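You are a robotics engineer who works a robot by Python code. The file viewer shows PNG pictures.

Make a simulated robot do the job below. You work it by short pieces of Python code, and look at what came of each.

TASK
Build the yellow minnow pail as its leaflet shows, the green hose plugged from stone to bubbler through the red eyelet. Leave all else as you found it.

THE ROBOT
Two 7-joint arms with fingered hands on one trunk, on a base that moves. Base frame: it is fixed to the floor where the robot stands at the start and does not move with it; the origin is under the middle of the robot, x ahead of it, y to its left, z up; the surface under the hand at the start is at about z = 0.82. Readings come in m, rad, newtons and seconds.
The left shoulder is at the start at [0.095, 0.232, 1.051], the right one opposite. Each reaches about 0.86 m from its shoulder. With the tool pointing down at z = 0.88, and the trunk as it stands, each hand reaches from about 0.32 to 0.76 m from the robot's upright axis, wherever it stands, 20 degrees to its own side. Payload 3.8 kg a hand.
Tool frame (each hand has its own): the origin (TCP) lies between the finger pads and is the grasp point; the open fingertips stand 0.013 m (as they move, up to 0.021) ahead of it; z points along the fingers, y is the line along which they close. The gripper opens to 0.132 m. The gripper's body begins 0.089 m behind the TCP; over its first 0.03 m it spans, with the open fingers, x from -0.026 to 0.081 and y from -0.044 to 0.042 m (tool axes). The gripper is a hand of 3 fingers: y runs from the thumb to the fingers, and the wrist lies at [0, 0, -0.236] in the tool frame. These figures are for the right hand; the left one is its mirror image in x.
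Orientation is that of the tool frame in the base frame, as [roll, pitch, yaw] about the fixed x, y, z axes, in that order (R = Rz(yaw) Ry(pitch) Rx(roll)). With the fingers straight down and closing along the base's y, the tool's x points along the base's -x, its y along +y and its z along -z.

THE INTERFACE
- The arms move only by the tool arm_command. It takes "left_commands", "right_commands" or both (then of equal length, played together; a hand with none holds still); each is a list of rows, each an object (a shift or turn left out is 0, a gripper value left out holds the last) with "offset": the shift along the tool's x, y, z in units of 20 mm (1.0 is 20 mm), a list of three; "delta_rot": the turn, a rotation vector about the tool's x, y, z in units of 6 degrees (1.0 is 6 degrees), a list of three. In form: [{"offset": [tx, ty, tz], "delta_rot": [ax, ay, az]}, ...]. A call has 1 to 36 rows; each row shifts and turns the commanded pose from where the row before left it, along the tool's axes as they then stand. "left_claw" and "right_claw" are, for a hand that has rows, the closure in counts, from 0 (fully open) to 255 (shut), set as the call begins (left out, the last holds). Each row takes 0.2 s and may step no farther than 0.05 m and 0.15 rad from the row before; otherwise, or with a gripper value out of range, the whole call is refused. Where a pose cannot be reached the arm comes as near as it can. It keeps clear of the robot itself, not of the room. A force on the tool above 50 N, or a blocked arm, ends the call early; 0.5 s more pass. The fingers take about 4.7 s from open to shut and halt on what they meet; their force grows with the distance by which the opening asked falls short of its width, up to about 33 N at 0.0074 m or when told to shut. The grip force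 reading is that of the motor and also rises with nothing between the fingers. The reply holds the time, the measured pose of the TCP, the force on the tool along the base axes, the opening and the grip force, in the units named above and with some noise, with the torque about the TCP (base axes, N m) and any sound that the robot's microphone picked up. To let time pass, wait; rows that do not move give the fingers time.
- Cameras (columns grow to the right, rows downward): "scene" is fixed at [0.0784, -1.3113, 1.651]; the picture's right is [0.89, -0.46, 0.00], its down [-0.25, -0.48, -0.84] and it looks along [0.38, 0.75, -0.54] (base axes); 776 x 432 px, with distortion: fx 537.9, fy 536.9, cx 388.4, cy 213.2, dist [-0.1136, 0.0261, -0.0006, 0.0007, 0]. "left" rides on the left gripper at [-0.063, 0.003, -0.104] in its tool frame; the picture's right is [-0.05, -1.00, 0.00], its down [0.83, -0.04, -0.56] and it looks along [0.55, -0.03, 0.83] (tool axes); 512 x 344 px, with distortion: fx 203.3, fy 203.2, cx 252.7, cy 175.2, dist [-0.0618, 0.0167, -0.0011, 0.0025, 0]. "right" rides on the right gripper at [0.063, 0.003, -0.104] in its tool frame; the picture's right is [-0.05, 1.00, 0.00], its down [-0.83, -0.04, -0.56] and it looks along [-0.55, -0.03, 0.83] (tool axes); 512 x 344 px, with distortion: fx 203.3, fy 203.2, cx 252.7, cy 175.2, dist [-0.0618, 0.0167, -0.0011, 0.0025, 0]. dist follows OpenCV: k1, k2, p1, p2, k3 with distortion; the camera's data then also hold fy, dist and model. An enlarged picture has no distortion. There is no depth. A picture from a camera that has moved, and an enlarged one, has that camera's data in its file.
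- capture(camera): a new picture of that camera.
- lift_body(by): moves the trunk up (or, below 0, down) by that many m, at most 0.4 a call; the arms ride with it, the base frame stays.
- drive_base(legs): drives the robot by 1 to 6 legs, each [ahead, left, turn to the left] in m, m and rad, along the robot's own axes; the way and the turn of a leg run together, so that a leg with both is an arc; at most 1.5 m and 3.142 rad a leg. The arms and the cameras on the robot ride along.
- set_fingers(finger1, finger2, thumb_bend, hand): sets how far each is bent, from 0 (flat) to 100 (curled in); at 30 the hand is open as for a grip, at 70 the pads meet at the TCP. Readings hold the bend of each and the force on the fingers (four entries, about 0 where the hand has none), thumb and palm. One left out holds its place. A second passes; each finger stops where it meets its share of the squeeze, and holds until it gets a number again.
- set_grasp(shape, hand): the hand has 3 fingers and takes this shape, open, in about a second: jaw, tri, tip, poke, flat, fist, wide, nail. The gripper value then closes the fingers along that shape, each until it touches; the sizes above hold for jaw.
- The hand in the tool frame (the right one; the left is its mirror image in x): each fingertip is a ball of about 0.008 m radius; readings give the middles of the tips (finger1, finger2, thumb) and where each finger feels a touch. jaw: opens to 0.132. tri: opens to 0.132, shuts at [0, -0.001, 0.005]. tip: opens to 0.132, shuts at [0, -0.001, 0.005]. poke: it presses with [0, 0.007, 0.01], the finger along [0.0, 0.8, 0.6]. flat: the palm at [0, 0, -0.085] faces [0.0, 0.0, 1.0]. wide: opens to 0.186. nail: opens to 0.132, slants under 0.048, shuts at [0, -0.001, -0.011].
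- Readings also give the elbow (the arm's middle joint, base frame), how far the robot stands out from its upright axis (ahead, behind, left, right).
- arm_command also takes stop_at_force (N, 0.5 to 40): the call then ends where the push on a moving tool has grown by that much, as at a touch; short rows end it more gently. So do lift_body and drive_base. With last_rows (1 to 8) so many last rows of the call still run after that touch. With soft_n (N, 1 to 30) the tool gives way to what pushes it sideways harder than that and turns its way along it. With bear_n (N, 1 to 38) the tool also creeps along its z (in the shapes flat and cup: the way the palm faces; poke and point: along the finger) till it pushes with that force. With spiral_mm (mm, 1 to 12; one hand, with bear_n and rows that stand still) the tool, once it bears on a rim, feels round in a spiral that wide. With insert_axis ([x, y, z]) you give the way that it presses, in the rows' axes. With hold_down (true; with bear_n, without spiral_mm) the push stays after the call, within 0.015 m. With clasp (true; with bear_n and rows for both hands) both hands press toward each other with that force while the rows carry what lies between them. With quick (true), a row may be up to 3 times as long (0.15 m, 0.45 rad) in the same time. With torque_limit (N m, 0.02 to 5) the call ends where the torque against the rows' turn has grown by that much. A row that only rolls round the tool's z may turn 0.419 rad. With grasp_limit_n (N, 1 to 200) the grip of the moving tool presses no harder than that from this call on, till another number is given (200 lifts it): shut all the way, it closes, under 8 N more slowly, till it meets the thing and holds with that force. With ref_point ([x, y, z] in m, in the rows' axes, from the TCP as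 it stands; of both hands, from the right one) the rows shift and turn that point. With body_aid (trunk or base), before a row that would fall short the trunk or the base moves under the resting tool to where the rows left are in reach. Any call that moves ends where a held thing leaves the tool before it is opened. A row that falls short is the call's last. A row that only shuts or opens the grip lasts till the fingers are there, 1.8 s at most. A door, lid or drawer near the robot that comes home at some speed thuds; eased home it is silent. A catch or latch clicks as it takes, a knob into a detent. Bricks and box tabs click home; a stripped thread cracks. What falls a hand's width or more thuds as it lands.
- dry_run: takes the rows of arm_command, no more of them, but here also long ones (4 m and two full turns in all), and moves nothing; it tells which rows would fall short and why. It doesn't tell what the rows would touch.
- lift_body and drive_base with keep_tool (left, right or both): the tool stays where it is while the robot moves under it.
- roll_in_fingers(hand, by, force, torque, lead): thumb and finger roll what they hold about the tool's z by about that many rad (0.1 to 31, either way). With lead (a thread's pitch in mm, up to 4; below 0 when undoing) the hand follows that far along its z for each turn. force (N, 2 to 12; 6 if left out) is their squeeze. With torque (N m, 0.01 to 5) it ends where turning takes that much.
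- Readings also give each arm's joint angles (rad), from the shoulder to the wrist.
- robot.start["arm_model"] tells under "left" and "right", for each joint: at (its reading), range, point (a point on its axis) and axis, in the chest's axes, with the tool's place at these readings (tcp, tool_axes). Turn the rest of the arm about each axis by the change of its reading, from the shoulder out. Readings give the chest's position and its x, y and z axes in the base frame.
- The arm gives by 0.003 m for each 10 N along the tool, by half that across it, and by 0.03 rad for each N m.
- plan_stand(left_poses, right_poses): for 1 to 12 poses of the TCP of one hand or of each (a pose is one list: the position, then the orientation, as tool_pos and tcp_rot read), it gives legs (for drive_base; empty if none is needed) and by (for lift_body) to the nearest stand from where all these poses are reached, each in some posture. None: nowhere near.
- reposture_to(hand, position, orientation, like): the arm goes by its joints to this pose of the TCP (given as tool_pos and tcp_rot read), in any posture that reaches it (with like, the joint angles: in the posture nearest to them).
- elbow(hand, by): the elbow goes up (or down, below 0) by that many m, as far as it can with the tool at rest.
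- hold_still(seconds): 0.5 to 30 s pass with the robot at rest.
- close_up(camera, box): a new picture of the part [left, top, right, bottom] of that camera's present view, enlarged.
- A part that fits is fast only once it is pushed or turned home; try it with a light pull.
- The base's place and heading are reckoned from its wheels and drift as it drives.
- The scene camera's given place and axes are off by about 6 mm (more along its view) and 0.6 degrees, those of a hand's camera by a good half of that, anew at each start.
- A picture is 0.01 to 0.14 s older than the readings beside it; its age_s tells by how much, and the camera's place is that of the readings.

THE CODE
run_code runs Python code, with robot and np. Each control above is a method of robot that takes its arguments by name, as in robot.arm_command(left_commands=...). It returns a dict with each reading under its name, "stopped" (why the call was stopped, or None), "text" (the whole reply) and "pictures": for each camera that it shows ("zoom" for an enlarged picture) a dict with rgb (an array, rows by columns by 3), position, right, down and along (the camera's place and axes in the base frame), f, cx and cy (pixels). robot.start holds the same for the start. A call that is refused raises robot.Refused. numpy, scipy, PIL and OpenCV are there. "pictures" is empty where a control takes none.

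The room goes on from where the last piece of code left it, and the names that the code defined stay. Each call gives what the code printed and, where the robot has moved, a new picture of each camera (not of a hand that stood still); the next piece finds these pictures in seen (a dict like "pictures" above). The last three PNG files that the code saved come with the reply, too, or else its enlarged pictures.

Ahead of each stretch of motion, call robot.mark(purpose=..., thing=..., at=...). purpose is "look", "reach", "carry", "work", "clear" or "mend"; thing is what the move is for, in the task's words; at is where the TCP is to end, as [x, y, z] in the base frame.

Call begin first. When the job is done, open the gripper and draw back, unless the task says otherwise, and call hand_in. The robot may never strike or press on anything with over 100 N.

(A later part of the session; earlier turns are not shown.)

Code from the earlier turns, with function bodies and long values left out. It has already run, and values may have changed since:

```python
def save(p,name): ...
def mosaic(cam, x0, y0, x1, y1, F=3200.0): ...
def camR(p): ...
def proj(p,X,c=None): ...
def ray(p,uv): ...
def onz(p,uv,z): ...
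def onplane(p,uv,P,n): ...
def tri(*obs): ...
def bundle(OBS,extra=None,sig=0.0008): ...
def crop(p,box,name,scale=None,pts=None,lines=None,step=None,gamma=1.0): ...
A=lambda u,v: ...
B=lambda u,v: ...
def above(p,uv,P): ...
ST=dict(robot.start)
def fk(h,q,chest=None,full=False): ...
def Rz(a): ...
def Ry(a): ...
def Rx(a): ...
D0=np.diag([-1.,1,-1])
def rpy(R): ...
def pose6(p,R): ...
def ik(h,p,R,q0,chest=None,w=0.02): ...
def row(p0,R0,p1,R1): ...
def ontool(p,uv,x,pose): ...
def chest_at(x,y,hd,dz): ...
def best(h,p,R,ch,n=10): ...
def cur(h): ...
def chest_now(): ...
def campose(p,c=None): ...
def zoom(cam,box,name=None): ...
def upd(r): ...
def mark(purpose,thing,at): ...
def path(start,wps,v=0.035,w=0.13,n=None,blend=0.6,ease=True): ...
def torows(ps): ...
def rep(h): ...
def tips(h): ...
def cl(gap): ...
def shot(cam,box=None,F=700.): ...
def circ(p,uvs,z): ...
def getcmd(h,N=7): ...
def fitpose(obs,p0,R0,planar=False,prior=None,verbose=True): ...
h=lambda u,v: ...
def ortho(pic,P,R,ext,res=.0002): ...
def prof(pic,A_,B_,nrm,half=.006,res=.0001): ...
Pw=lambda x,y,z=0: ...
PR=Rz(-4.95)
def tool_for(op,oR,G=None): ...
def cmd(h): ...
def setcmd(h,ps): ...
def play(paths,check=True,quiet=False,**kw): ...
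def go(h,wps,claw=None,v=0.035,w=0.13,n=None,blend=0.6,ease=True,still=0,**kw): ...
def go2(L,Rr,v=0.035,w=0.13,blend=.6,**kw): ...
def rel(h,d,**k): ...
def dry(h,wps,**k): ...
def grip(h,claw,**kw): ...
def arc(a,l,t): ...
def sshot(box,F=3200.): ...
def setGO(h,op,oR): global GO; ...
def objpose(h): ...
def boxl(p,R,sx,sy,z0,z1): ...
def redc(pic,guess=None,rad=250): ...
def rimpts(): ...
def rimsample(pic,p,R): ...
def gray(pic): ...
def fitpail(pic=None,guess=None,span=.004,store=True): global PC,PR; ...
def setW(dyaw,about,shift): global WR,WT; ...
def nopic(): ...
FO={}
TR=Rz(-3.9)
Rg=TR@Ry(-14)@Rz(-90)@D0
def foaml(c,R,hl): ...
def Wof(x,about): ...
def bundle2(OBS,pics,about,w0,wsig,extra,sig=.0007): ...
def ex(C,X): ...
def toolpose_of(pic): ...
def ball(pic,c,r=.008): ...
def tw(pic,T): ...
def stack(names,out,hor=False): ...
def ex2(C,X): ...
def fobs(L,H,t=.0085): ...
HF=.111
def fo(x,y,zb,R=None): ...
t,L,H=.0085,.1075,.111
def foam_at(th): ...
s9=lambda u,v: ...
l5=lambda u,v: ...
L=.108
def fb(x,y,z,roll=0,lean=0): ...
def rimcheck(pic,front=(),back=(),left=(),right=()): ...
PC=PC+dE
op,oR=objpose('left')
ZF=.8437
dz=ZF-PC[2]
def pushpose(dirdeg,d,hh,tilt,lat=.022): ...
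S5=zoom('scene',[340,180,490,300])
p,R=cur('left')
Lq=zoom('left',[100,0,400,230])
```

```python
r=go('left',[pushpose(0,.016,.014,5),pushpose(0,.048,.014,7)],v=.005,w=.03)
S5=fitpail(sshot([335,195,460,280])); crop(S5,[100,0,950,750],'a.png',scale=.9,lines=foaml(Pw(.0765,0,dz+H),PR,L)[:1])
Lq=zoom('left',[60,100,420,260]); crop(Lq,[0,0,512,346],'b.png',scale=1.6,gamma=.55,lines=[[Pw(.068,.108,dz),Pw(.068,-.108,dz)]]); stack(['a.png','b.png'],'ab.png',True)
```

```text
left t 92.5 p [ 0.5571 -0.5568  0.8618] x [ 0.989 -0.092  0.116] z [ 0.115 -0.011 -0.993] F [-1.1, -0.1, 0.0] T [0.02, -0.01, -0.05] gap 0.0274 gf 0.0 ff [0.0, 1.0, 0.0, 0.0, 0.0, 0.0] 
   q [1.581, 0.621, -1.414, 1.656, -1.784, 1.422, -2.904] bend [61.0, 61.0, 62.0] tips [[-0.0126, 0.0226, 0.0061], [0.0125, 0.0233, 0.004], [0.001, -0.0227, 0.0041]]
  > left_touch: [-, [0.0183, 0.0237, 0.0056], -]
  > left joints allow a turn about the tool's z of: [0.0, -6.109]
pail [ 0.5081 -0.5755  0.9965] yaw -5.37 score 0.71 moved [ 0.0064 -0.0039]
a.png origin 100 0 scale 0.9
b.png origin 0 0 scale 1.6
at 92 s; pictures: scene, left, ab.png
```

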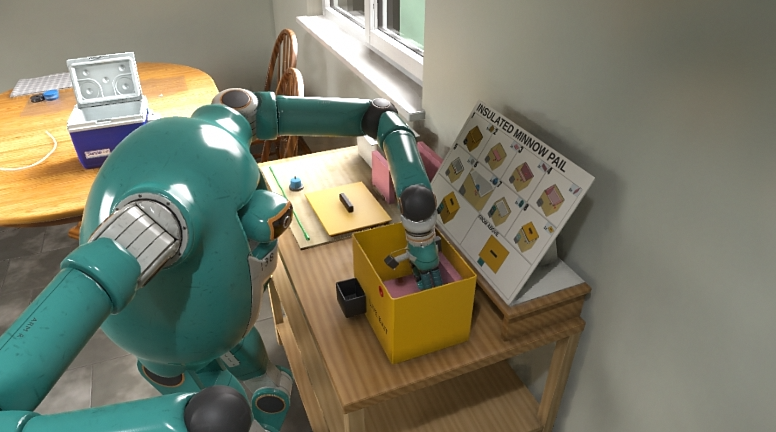

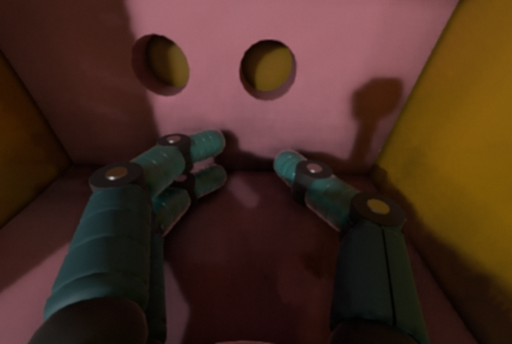

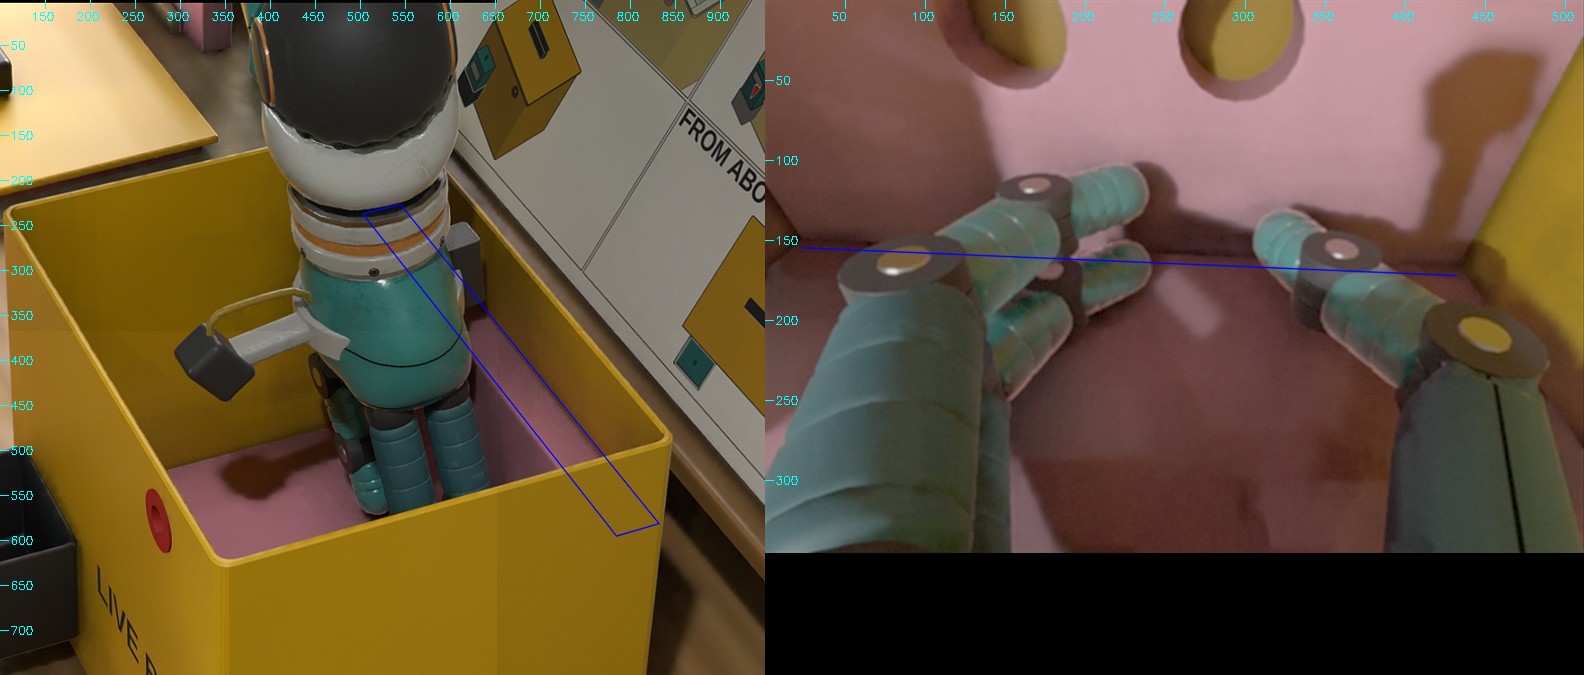

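```python
gp=FO['l2']+TR@[-.001,-.030,-.0125]-Rg[:,2]*.0045
mark('reach','long side foam',gp)
go('left',[pushpose(0,.035,.025,6),pushpose(0,.025,.17,3),([.58,-.42,1.055],Rz(-150)@D0),([.70,-.21,1.035],TR@Ry(-10)@Rz(-104)@D0),(gp+[0,0,.045],Rg)],v=.04,w=.14,blend=.4)
L9=zoom('left',[150,0,400,300]); crop(L9,[100,0,420,346],'a.png',scale=2.2,lines=[foaml(FO['l2'],TR,.108)[0]],gamma=.8)
S5=zoom('scene',[340,200,490,300]); crop(S5,[90,0,660,436],'b.png',scale=1.4,lines=foaml(Pw(.0765,0,dz+H),PR,L)[:1]); stack(['a.png','b.png'],'ab.png',True)
```

```text
left t 96.9 p [ 0.8311 -0.1783  0.9758] x [ 0.073  0.997 -0.001] z [ 0.239 -0.019 -0.971] F [-0.2, -0.3, -0.8] T [0.0, -0.01, 0.0] gap 0.0274 gf 0.0 ff [0.0, 0.0, 0.0, 0.1, 0.0, 0.1] 
   q [1.428, 1.571, -1.279, 1.513, -1.545, 1.279, -2.4] bend [61.0, 61.0, 62.0] tips [[-0.0126, 0.0226, 0.0061], [0.0125, 0.0233, 0.004], [0.001, -0.0227, 0.0041]]
  > left joints allow a turn about the tool's z of: [0.524, -5.411]
a.png origin 100 0 scale 2.2
b.png origin 90 0 scale 1.4
at 97 s; pictures: scene, left, ab.png
```

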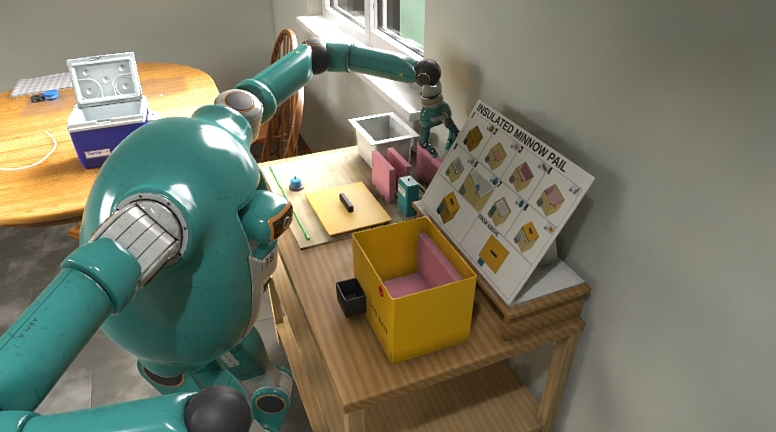

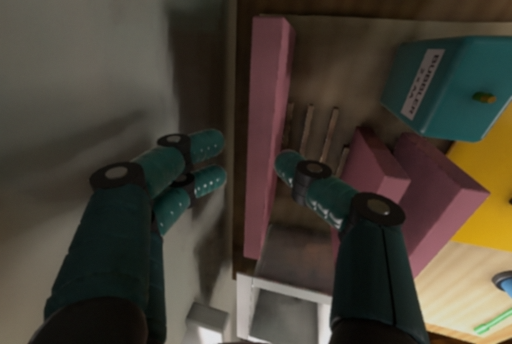

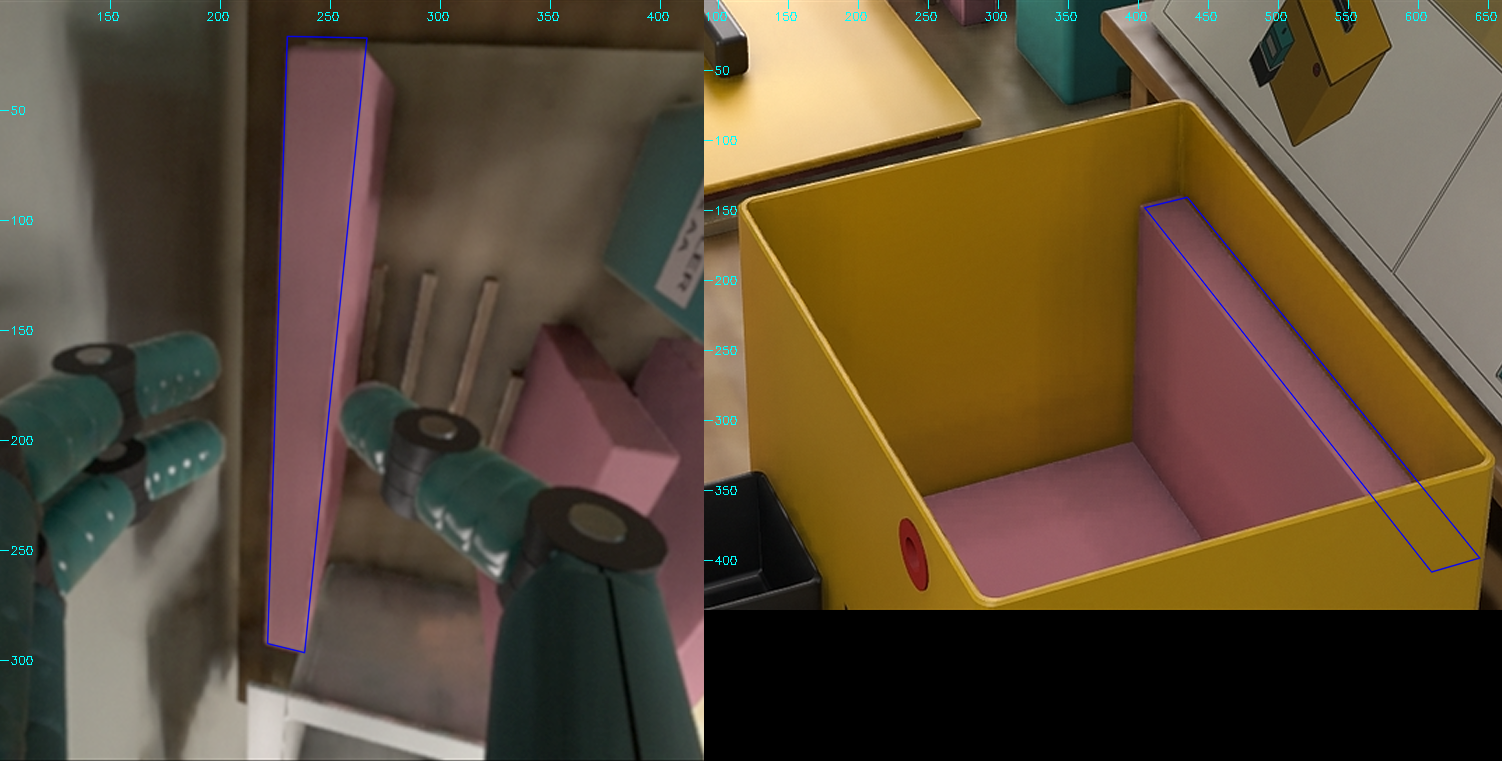

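```python
gp=gp+[.001,0,0]
go('left',[(gp,Rg)],v=.015,quiet=True)
grip('left',255,grasp_limit_n=7)
p,R=cur('left'); setGO('left',FO['l2'],TR)
def fb2(x,y,z,yaw,roll=0,lean=0): R=PR@Rx(roll)@Ry(lean)@Rz(yaw); return tool_for(Pw(x,y,z)+R@[0,0,H],R)
mark('carry','long side foam',fb2(-.037,0,dz,180)[0])
p,R=cmd('left')
w1=tool_for([.70,-.17,1.125],Rz(15)); w2=tool_for([.57,-.33,1.13],Rz(85)); w3=tool_for([.49,-.52,1.125],Rz(160))
wps=[(p+[0,0,.14],None),w1,w2,w3,fb2(-.035,0,.007,180)]
assert ST['left_finger_gap']>.01
go('left',[(p+[0,0,.025],None)],n=3,ease=False,quiet=True)
go('left',wps,v=.04,w=.14)
S5=sshot([325,120,460,290]); op,oR=objpose('left')
crop(S5,[0,0,1000,1150],'a.png',scale=.9,lines=foaml(op,oR,L))
L5=zoom('left',[150,0,360,344]); crop(L5,[130,0,380,346],'b.png',scale=2.5,lines=foaml(op,oR,L)[:1]); stack(['a.png','b.png'],'ab.png',True)
```

```text
left t 99.4 p [ 0.8336 -0.1771  0.9316] x [0.072 0.997 0.001] z [ 0.239 -0.016 -0.971] F [0.1, -0.6, 0.1] T [-0.01, 0.0, 0.05] gap 0.0132 gf 6.7 ff [3.8, 2.8, 0.1, 0.0, 6.7, 0.1] 
   q [1.349, 1.541, -1.3, 1.513, -1.58, 1.182, -2.379] bend [65.0, 65.0, 66.0] tips [[-0.0121, 0.015, 0.0057], [0.0125, 0.0149, 0.006], [0.0011, -0.0149, 0.0036]]
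  > left_touch: [[-0.0119, 0.0093, 0.0044], [0.0106, 0.0097, 0.0041], [-0.0005, -0.0086, 0.007]]
  > left joints allow a turn about the tool's z of: [0.524, -5.236]
left t 106.6 p [ 0.475  -0.5422  1.1089] x [-0.095 -0.996  0.003] z [-0.24  0.02 -0.97] F [0.4, 0.6, 0.4] T [0.02, -0.02, -0.01] gap 0.0133 gf 6.9 ff [3.8, 2.9, 0.0, 0.0, 6.6, 0.0] 
   q [2.201, 0.792, -1.583, 1.613, -0.815, 1.459, 1.609] bend [66.0, 65.0, 66.0] tips [[-0.0121, 0.015, 0.0057], [0.0125, 0.0149, 0.006], [0.0011, -0.0149, 0.0036]]
  > left_touch: [[-0.0113, 0.0085, 0.0035], [0.0114, 0.0097, 0.004], [-0.0003, -0.0092, 0.0055]]
  > left joints allow a turn about the tool's z of: [4.887, -2.094]
a.png origin 0 0 scale 0.9
b.png origin 130 0 scale 2.5
at 107 s; pictures: scene, left, ab.png
```

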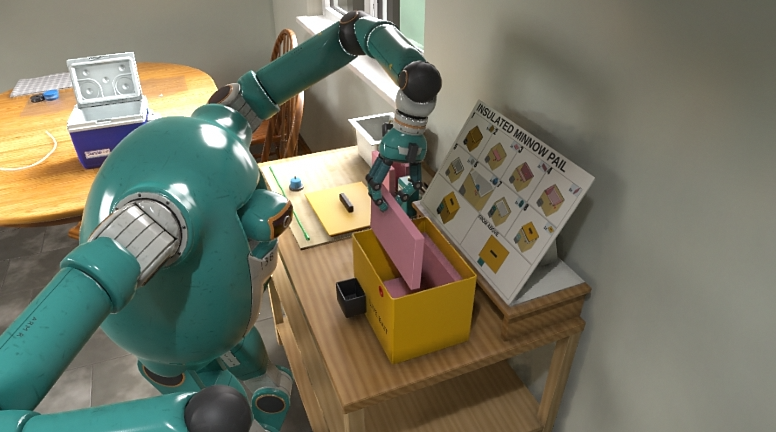

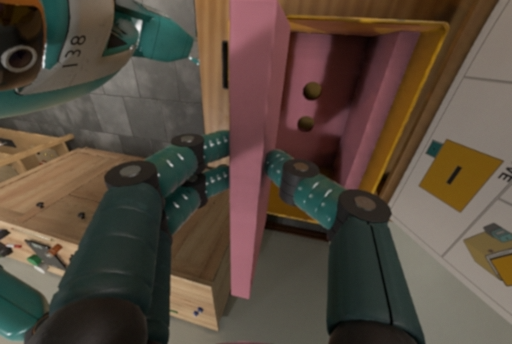

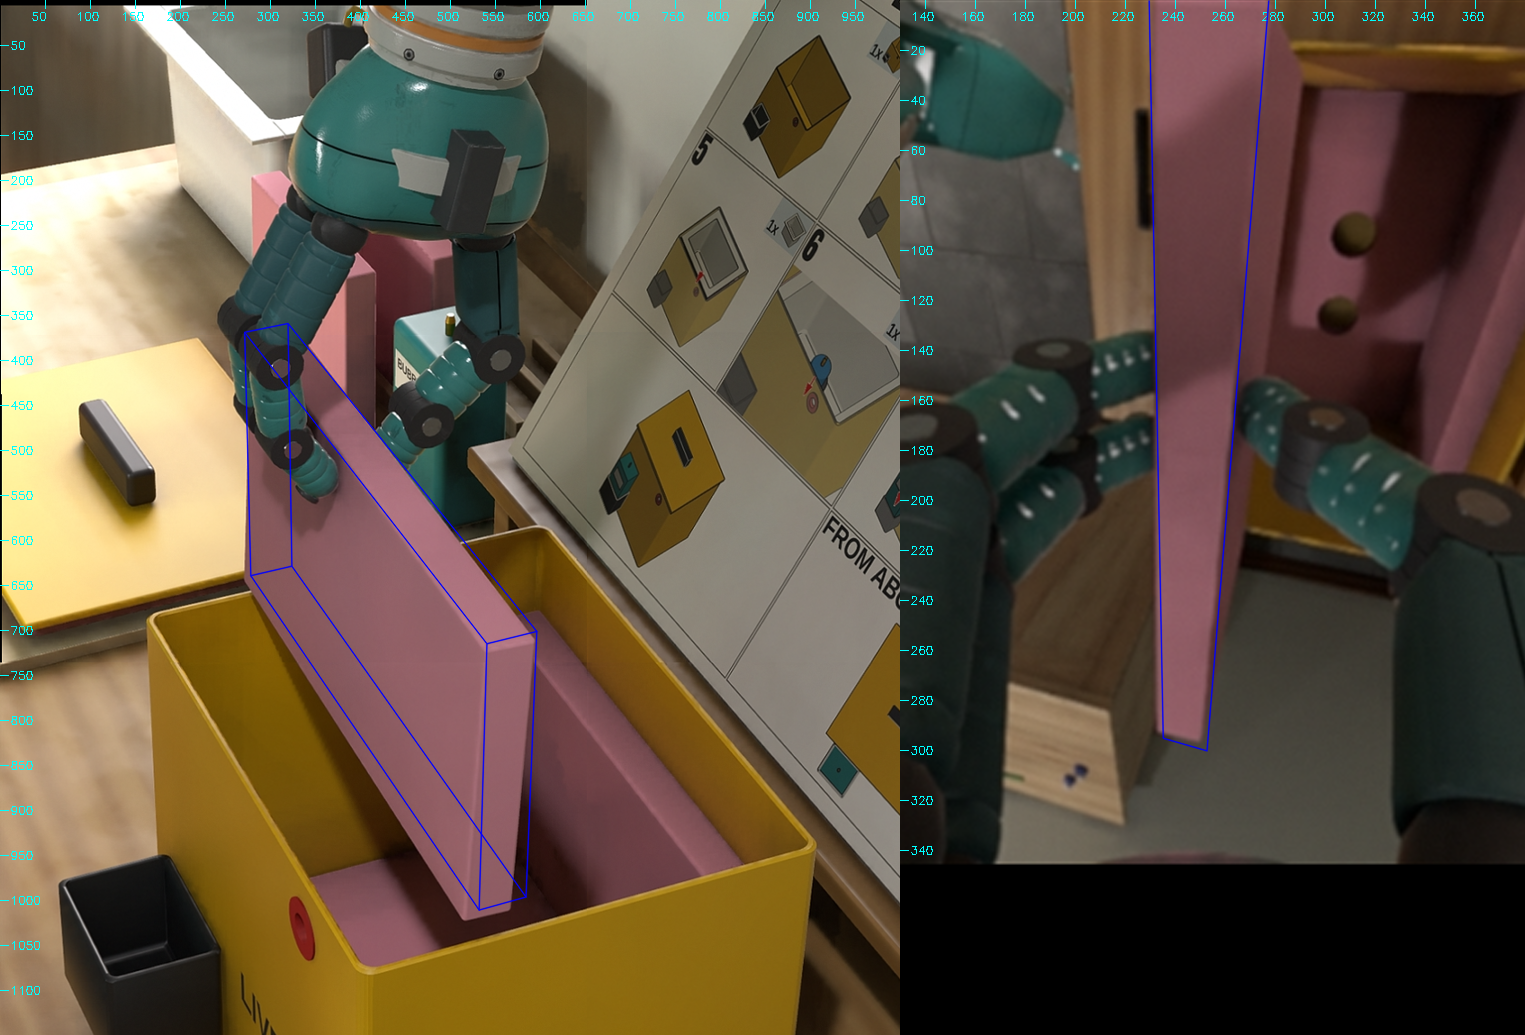

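```python
ob=[(S5,s9(483,651),[t,L,0]),(S5,s9(534,639),[-t,L,0]),(S5,s9(464,921),[t,L,-H]),(S5,s9(510,909),[-t,L,-H]),(S5,s9(245,578),[t,-L,-H]),(L5,l5(1157,733),[t,L,0]),(L5,l5(1201,743),[-t,L,0]),(L5,l5(1303,73),[-t,-L,-H]),(L5,l5(1150,0),[[t,-.05,0],[t,L,0]])]
fp,fR=fitpose(ob,op,oR); print(PR.T@(fp-PC),[PR.T@(fp+fR@c-PC) for c in([0,L,-H],[0,-L,-H])])
La=zoom('left',[270,0,390,80]); Lb=zoom('left',[255,190,340,247]); rimcheck(La,left=(0,.04)); rimcheck(Lb,right=(-.02,.0))
print('corner by hand cam',PR.T@(onz(L5,l5(1303,73),(fp+fR@[0,-L,-H])[2])-PC)); nopic()
```

```text
fit p [ 0.4715 -0.5744  1.1171] rpy [ -0.33  -2.07 174.18] res mm [ 0.   0.1 -0.6  0.7  0.  -0.1  0.1  0.2 -0.6  0.5  0.5  0.7  0.1  1.   0.6 -0.8  0. ]
[-0.0366 -0.0023  0.1206] [array([-0.0415, -0.1096,  0.0091]), array([-0.0397,  0.1064,  0.0103])]
left 0 [(-0.7, 8.1), (0.5, 9.9), (1.3, -16.8)]
left 0.04 [(-7.2, 1.7), (-4.1, -2.3), (-0.8, 1.7), (0.4, 3.2), (1.3, -6.3)]
right -0.02 [(-7.8, 5.7), (-6.2, 7.3), (-4.9, -22.0)]
right 0.0 [(-7.8, 6.5), (-6.2, 6.8), (-4.9, -21.2)]
corner by hand cam [-0.0319  0.1055  0.0103]
at 107 s; pictures: n.png
```

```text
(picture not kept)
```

```python
setGO('left',fp,fR)
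before=zoom('left',[200,260,290,320])
go('left',[fb2(-.039,.0008,.004,180,0,1),fb2(-.039,.0008,-.010,180,0,1)],v=.005,w=.02,ease=False,blend=0)
op,oR=objpose('left'); print([PR.T@(op+oR@c-PC) for c in([0,L,-H],[0,-L,-H])])
S5=sshot([335,170,470,290]); crop(S5,[50,0,750,800],'a.png',scale=.85,lines=foaml(op,oR,L))
save(before,'b.png'); save(zoom('left',[200,260,290,320]),'c.png'); stack(['b.png','c.png'],'d.png'); stack(['a.png','d.png'],'ab.png',True)
```

```text
left t 107.7 p [ 0.4739 -0.5385  1.0894] x [-0.084 -0.996  0.012] z [-0.223  0.007 -0.975] F [0.4, -0.2, 0.3] T [0.0, 0.03, 0.0] gap 0.0133 gf 6.8 ff [3.6, 3.0, 0.0, 0.0, 6.6, 0.0] 
   q [2.187, 0.806, -1.599, 1.672, -0.853, 1.403, 1.639] bend [66.0, 65.0, 66.0] tips [[-0.0121, 0.015, 0.0057], [0.0125, 0.0149, 0.006], [0.0011, -0.0149, 0.0036]]
  > left_touch: [[-0.0107, 0.0096, 0.0044], [0.0123, 0.0101, 0.0042], [0.0005, -0.0094, 0.006]]
  > left joints allow a turn about the tool's z of: [4.887, -2.094]
[array([-0.0394, -0.107 , -0.0093]), array([-0.0401,  0.109 , -0.0099])]
a.png origin 50 0 scale 0.85
at 108 s; pictures: scene, left, ab.png
```

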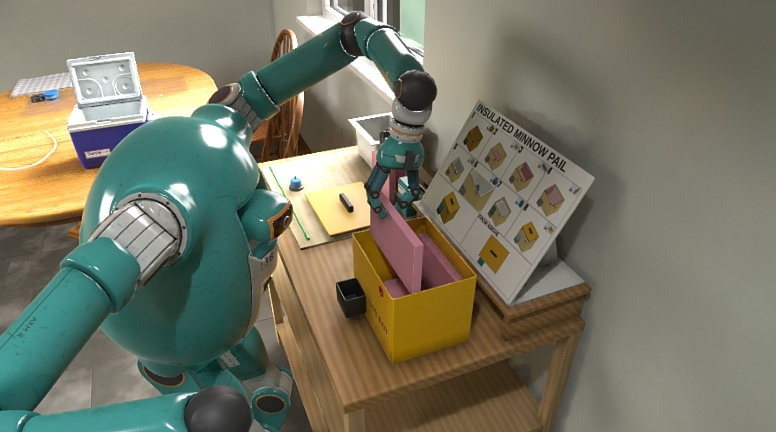

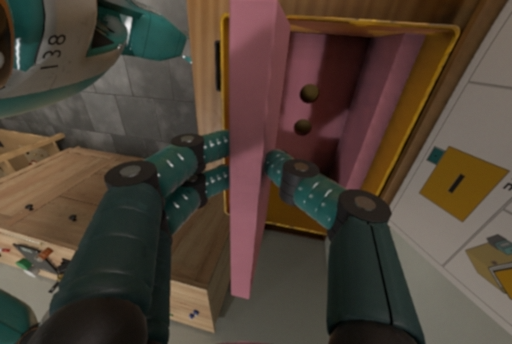

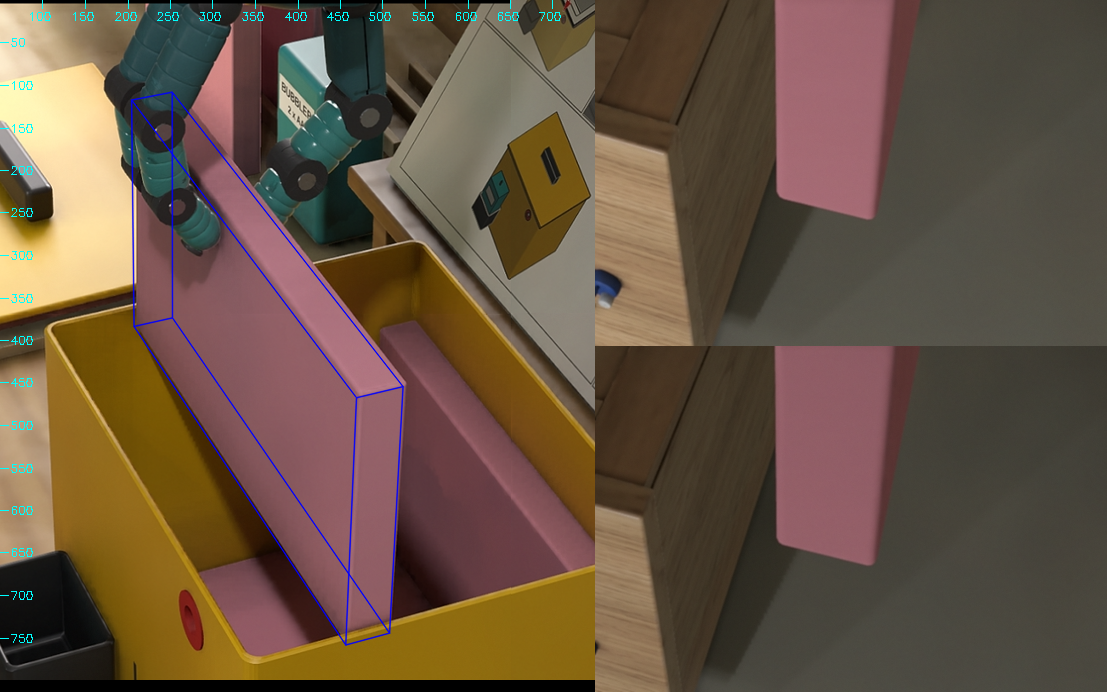

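```python
go('left',[fb2(-.040,0,dz+.06,180,0,2),fb2(-.040,0,dz+.006,180,0,2)],v=.02,quiet=True)
r=go('left',[fb2(-.040,0,dz-.0015,180,0,2)],v=.002,ease=False,stop_at_force=1.2)
op,oR=objpose('left'); print(PR.T@(op-PC),op[2]-HF,np.degrees(rpy(oR)))
S5=zoom('scene',[340,180,490,300]); crop(S5,[120,0,660,436],'a.png',scale=1.2,lines=foaml(op,oR,L)[:1]); save(zoom('left',[200,260,290,320]),'c.png'); stack(['a.png','c.png'],'ab.png',True); cmd('left');
```

```text
left t 111.4 p [ 0.4753 -0.5404  0.9453] x [-0.088 -0.996  0.01 ] z [-0.242  0.012 -0.97 ] F [0.7, -0.2, 0.8] T [-0.01, 0.02, -0.02] gap 0.0135 gf 6.6 ff [3.8, 2.9, 0.0, 0.0, 6.7, 0.0] 
   q [1.969, 0.721, -1.716, 1.735, -1.054, 1.155, 1.658] bend [66.0, 65.0, 66.0] tips [[-0.0121, 0.015, 0.0057], [0.0125, 0.0149, 0.006], [0.0011, -0.0149, 0.0036]]
STOPPED: stopped in row 4 (left hand): the force on the tool changed by as much as was asked; the commanded pose now lies on the row's line, as far along as the tool got
  > left_touch: [[-0.0107, 0.0087, 0.0037], [0.0122, 0.0103, 0.004], [0.0003, -0.0091, 0.0053]]
  > left joints allow a turn about the tool's z of: [4.712, -2.094]
  > stopped in row 4 (left hand): the force on the tool changed by as much as was asked; the commanded pose now lies on the row's line, as far along as the tool got
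[-0.0362 -0.0004 -0.0428] 0.8427522882373357 [  0.0729  -2.1251 174.565 ]
a.png origin 120 0 scale 1.2
at 111 s; pictures: scene, left, ab.png
```

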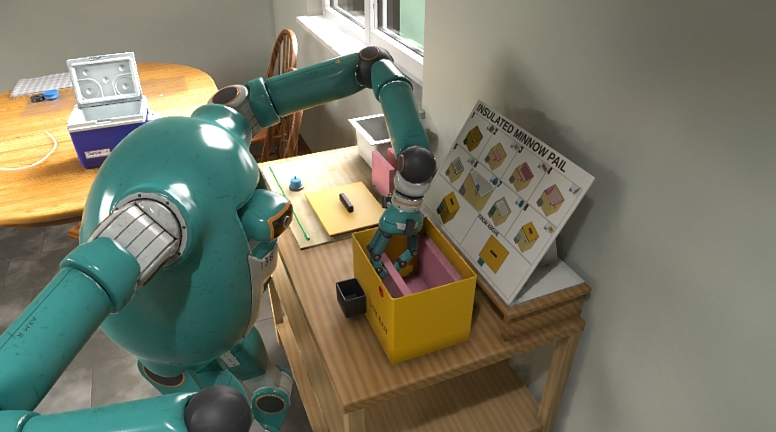

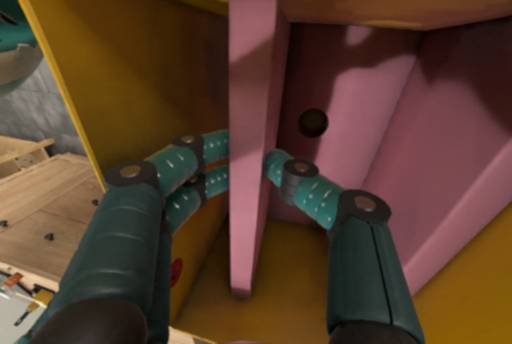

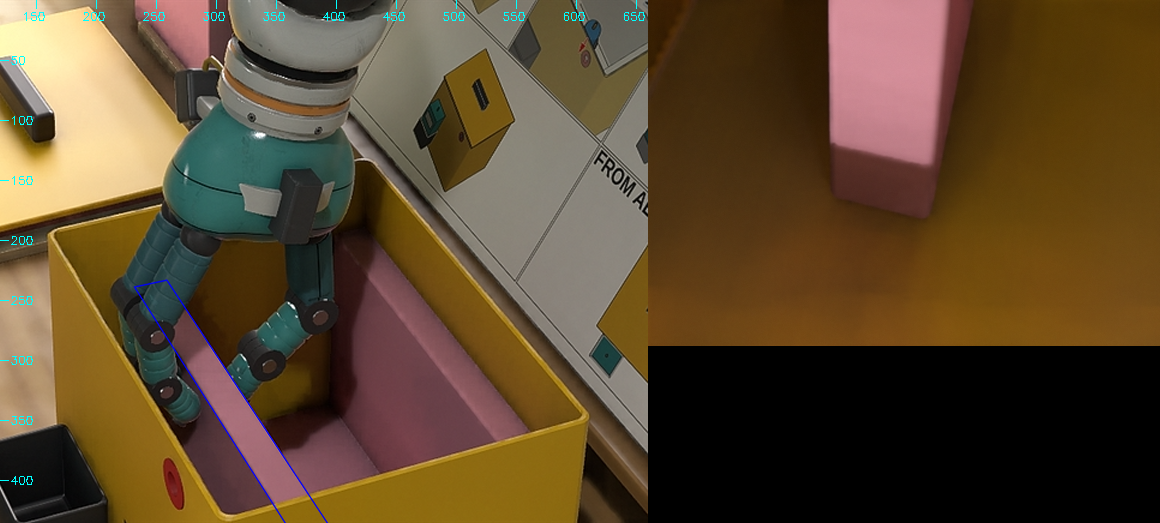

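```python
grip('left',cl(.029)); p,R=cmd('left')
mark('work','long side foam',pushpose(180,.049,.014,7)[0])
go('left',[(p+[-0.0005,0,.036],None),(Pw(-.014,.005,-.014),PR@Rz(55)@D0),pushpose(180,.0045,.115,2),pushpose(180,.0045,.062,1.5)],v=.013,w=.14)
S5=zoom('scene',[340,180,490,300]); crop(S5,[120,0,660,436],'a.png',scale=1.2,lines=foaml(Pw(-.04,0,dz+H),PR,L)[:1])
```

```text
left t 112.5 p [ 0.4753 -0.5405  0.9453] x [-0.088 -0.996  0.01 ] z [-0.242  0.012 -0.97 ] F [-0.5, -0.1, -0.8] T [0.0, 0.0, 0.03] gap 0.0276 gf 0.0 ff [0.1, 0.0, 0.0, 0.0, 0.0, 0.0] 
   q [1.969, 0.721, -1.716, 1.735, -1.056, 1.155, 1.658] bend [61.0, 61.0, 62.0] tips [[-0.0115, 0.0224, 0.006], [0.0122, 0.022, 0.0056], [0.0003, -0.024, 0.005]]
  > left joints allow a turn about the tool's z of: [4.712, -2.094]
left t 116.9 p [ 0.5025 -0.5969  0.91  ] x [-0.996  0.091  0.025] z [-0.025 -0.    -1.   ] F [0.0, 0.6, 0.6] T [-0.04, -0.01, 0.0] gap 0.0277 gf 0.1 ff [0.1, 0.1, 0.0, 0.0, 0.0, 0.0] 
   q [1.874, 0.531, -1.621, 1.564, -1.368, 1.253, 0.222] bend [61.0, 61.0, 61.0] tips [[-0.0115, 0.0224, 0.006], [0.0122, 0.022, 0.0056], [0.0003, -0.024, 0.005]]
  > left joints allow a turn about the tool's z of: [3.142, -3.491]
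a.png origin 120 0 scale 1.2
at 117 s; pictures: scene, left, a.png
```

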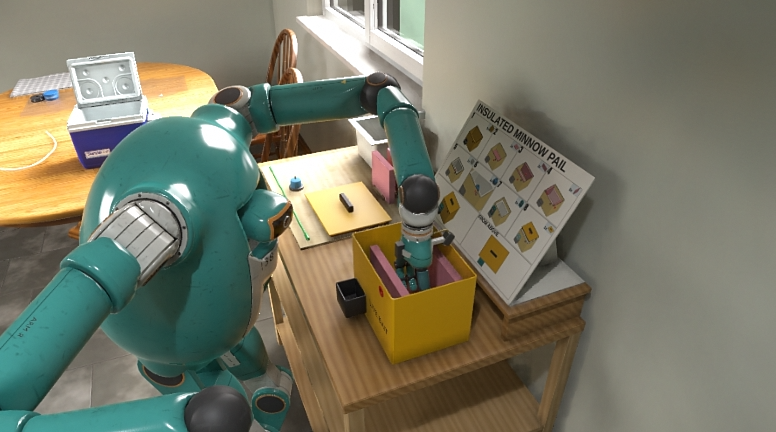

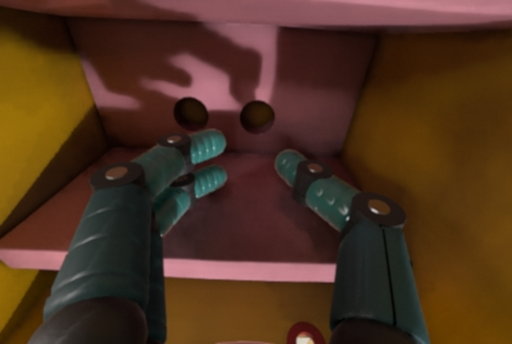

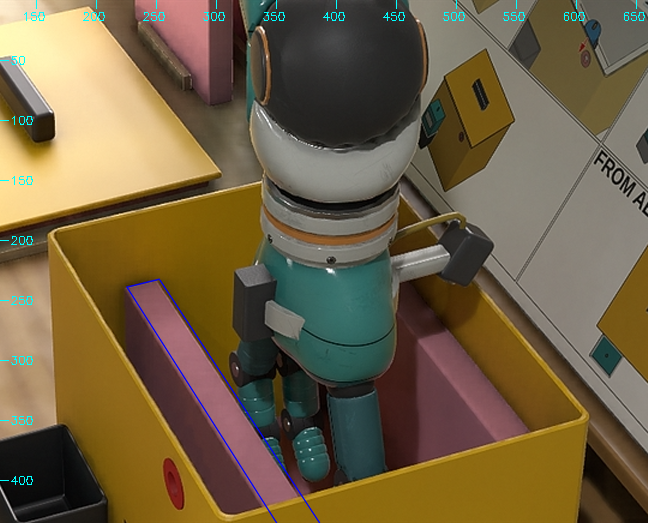

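```python
r=go('left',[pushpose(180,.0045,.019,1.5),pushpose(180,.018,.016,4),pushpose(180,.049,.014,7)],v=.006,w=.03)
S5=fitpail(sshot([335,195,460,280])); crop(S5,[50,0,900,750],'a.png',scale=.8,lines=foaml(Pw(-.0765,0,dz+H),PR,L)[:1])
```

```text
left t 120.8 p [ 0.4581 -0.5941  0.8627] x [-0.989  0.09   0.121] z [-0.12   0.012 -0.993] F [0.7, -0.2, 0.4] T [-0.01, 0.03, -0.04] gap 0.028 gf 0.1 ff [0.0, 0.9, 0.0, 0.0, 0.0, 0.0] 
   q [1.784, 0.473, -1.632, 1.583, -1.384, 1.187, 0.265] bend [61.0, 61.0, 61.0] tips [[-0.0115, 0.0224, 0.006], [0.0127, 0.022, 0.0052], [0.0003, -0.024, 0.005]]
  > left_touch: [-, [0.0182, 0.0231, 0.006], -]
  > left joints allow a turn about the tool's z of: [3.142, -3.665]
pail [ 0.508  -0.5758  0.9965] yaw -5.32 score 0.72 moved [ 0.0063 -0.0042]
a.png origin 50 0 scale 0.8
at 121 s; pictures: scene, left, a.png
```

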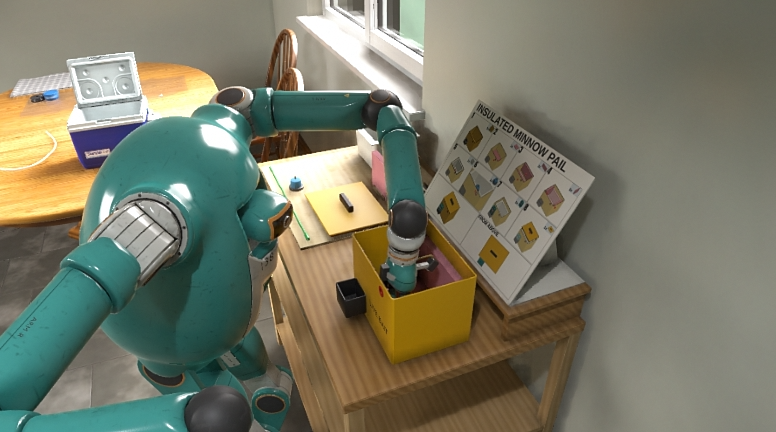

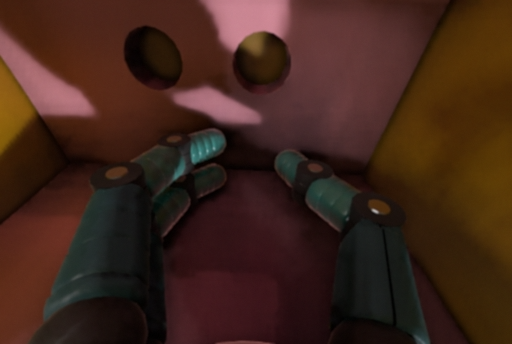

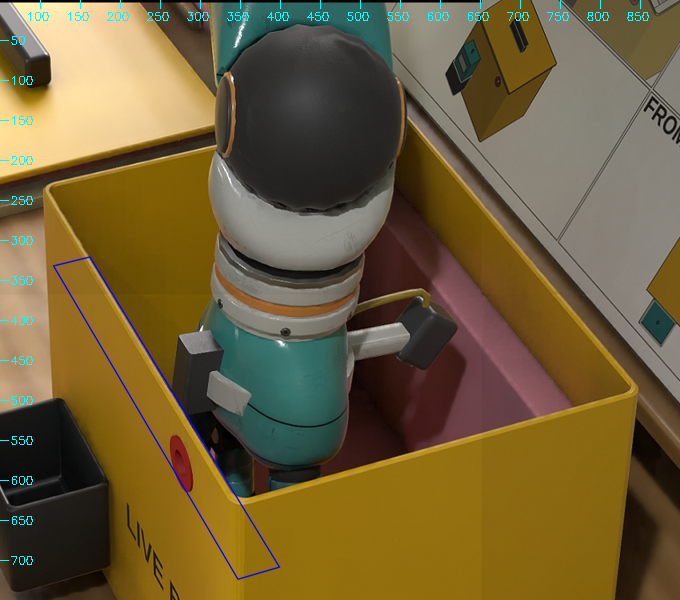

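```python
Rs=TR@Ry(-9)@Rz(90)@D0
gp=FO['s1']+TR@[0,0,-.0115]-Rs[:,2]*.0045
mark('reach','short end foam',gp)
go('left',[pushpose(180,.036,.025,6),pushpose(180,.022,.13,2,.01),(Pw(-.015,.02,.04),PR@Rz(10)@D0)],v=.035,blend=.4)
Lq=shot('left',[90,0,470,230],F=500.)
ls=[foaml(Pw(s_*.0765,0,dz+H),PR,L)[0] for s_ in(-1,1)]+[[Pw(-.085,.11),Pw(-.085,-.11),Pw(.085,-.11),Pw(.085,0)]]
crop(Lq,[0,0,1200,700],'a.png',scale=1,lines=ls,gamma=.7)
```

```text
left t 122.6 p [ 0.4946 -0.5537  1.0355] x [-0.997 -0.082  0.001] z [-0.001 -0.003 -1.   ] F [0.8, 0.0, 0.4] T [-0.02, -0.02, 0.02] gap 0.028 gf 0.0 ff [0.0, 0.1, 0.0, 0.0, 0.1, 0.0] 
   q [2.061, 0.735, -1.515, 1.754, -1.21, 1.405, 0.426] bend [61.0, 61.0, 61.0] tips [[-0.0115, 0.0224, 0.006], [0.0127, 0.022, 0.0052], [0.0003, -0.024, 0.005]]
  > left joints allow a turn about the tool's z of: [3.491, -3.316]
a.png origin 0 0 scale 1
at 123 s; pictures: scene, left, a.png
```

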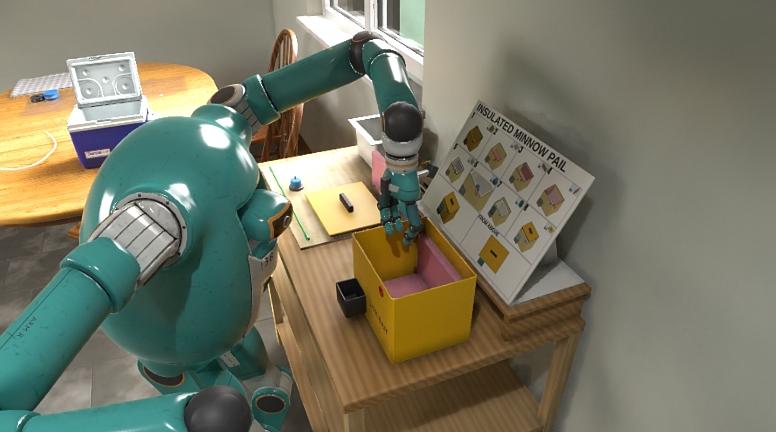

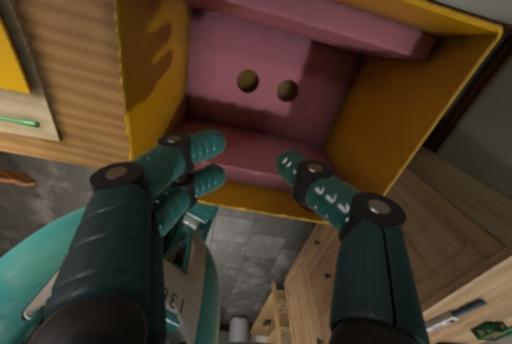

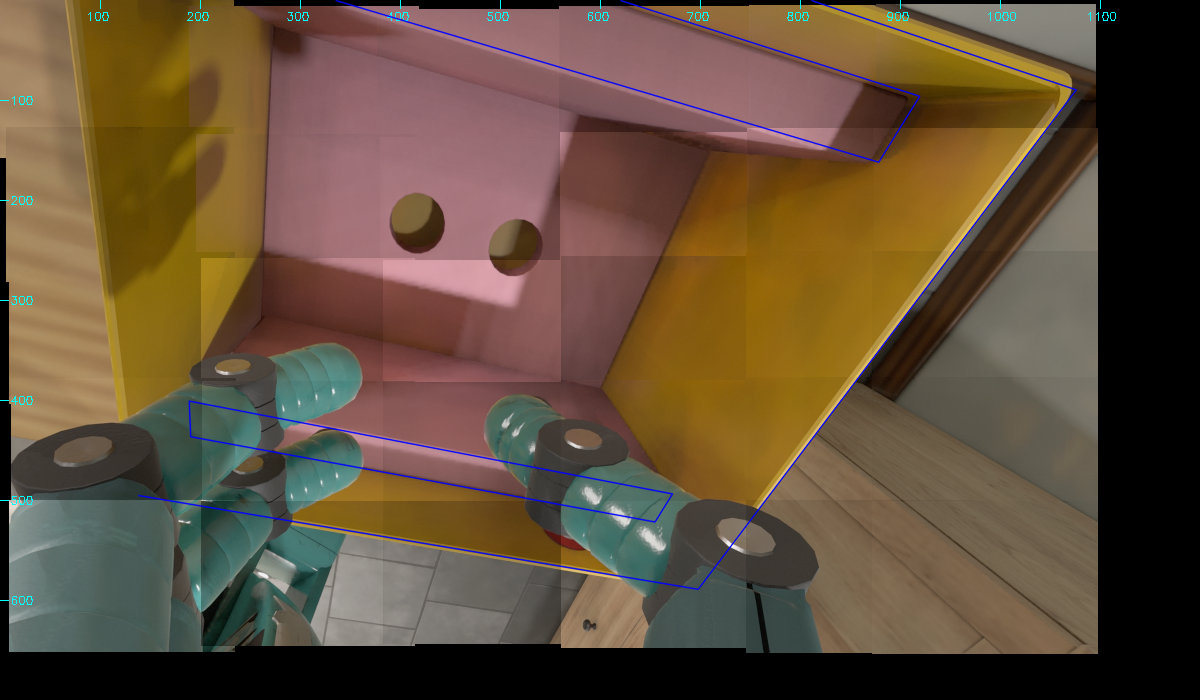

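```python
go('left',[([.56,-.38,1.04],Rz(40)@D0),(gp+[-.01,-.03,.075],Rs),(gp+[0,0,.04],Rs)],v=.04,w=.14,blend=.5)
LS=.065
L9=zoom('left',[150,0,400,300]); crop(L9,[100,0,420,346],'a.png',scale=2,lines=[foaml(FO[n],TR,LS)[0] for n in('s1','s2')],gamma=.8)
```

```text
left t 126.0 p [ 0.6891 -0.0925  0.9715] x [-0.069 -0.998  0.004] z [ 0.152 -0.014 -0.988] F [-1.0, -0.2, -1.0] T [0.01, 0.03, 0.0] gap 0.0281 gf 0.1 ff [0.0, 0.1, 0.0, 0.1, 0.1, 0.0] 
   q [1.747, 2.03, -1.747, 2.025, -1.475, 1.197, 0.777] bend [61.0, 61.0, 61.0] tips [[-0.0115, 0.0224, 0.006], [0.0127, 0.022, 0.0052], [0.0003, -0.024, 0.005]]
  > left joints allow a turn about the tool's z of: [3.665, -2.094]
a.png origin 100 0 scale 2
at 126 s; pictures: scene, left, a.png
```

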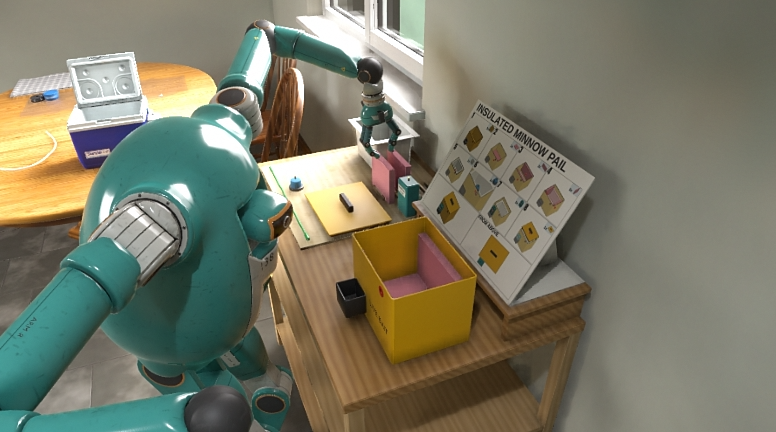

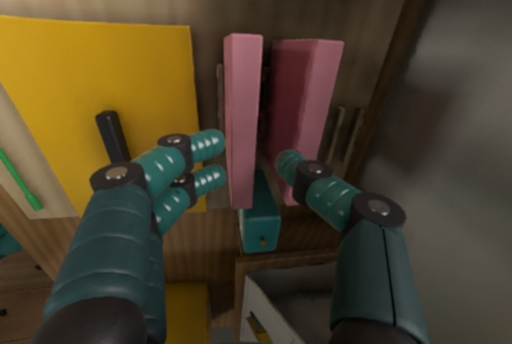

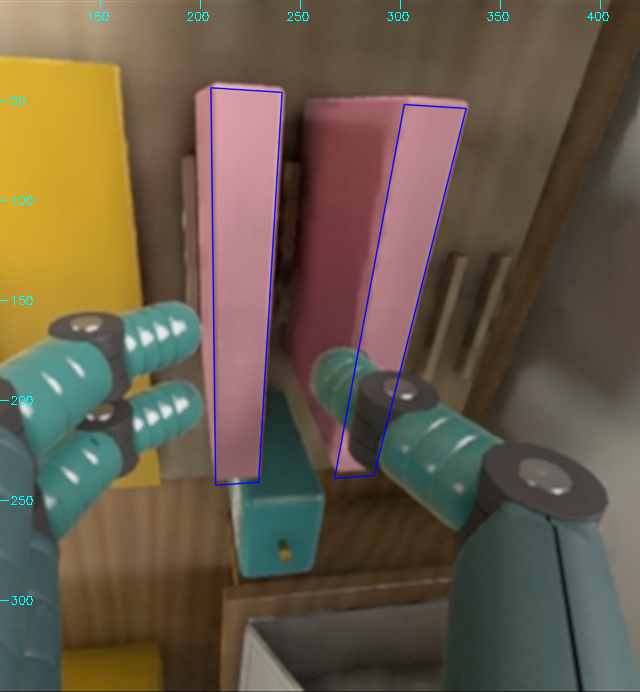

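```python
FO['s1']=FO['s1']+[0,.0018,0]; FO['s2']=FO['s2']+[0,.003,0]; gp=gp+[0,.0018,0]
go('left',[(gp,Rs)],v=.015,quiet=True)
grip('left',255); assert ST['left_finger_gap']>.01
setGO('left',FO['s1'],TR)
mark('carry','short end foam',fb2(0,-.06,dz,-90)[0])
p,R=cmd('left')
go('left',[(p+[0,0,.025],None)],n=3,ease=False,quiet=True)
go('left',[(p+[0,0,.12],None),tool_for([.61,-.27,1.135],Rz(-40)),fb2(0,-.045,.025,-90),fb2(0,-.058,dz+H+.006,-90)],v=.04,w=.14,blend=.5)
S5=sshot([345,150,470,290]); op,oR=objpose('left')
crop(S5,[100,100,900,1000],'a.png',scale=.9,lines=foaml(op,oR,LS))
L5=zoom('left',[150,0,360,344]); crop(L5,[130,0,380,346],'b.png',scale=2.5,lines=foaml(op,oR,LS)+[foaml(Pw(-.0765,0,dz+H),PR,L)[0],[Pw(.068,-.108,dz+H),Pw(.068,.108,dz+H)]]); stack(['a.png','b.png'],'ab.png',True)
```

```text
left t 128.6 p [ 0.6892 -0.0927  0.9322] x [-0.066 -0.998  0.002] z [ 0.152 -0.012 -0.988] F [0.5, -0.3, 0.0] T [0.01, 0.03, 0.01] gap 0.0146 gf 7.2 ff [4.0, 3.2, 0.1, 0.0, 7.1, 0.0] 
   q [1.67, 1.991, -1.798, 2.026, -1.527, 1.075, 0.812] bend [66.0, 66.0, 66.0] tips [[-0.0125, 0.0155, 0.0048], [0.0117, 0.0149, 0.005], [-0.0006, -0.0157, 0.0048]]
  > left_touch: [[-0.0107, 0.0086, 0.0059], [0.0115, 0.0096, 0.0058], [-0.0004, -0.0096, 0.0034]]
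  > left joints allow a turn about the tool's z of: [3.84, -2.094]
left t 134.1 p [ 0.4992 -0.6332  1.0642] x [-0.996  0.089  0.004] z [-0.018 -0.152 -0.988] F [0.3, 0.5, -0.2] T [0.04, -0.01, 0.0] gap 0.013 gf 7.7 ff [3.4, 2.9, 0.0, 0.0, 6.4, 0.1] 
   q [2.021, 0.607, -1.382, 1.529, -1.278, 1.403, 0.202] bend [65.0, 65.0, 66.0] tips [[-0.0124, 0.0146, 0.0065], [0.011, 0.0162, 0.0051], [0.0012, -0.0162, 0.0043]]
  > left_touch: [[-0.0118, 0.01, 0.0055], [0.012, 0.0098, 0.0064], [0.0002, -0.0088, 0.0041]]
  > left joints allow a turn about the tool's z of: [3.142, -3.665]
a.png origin 100 100 scale 0.9
b.png origin 130 0 scale 2.5
at 134 s; pictures: scene, left, ab.png
```

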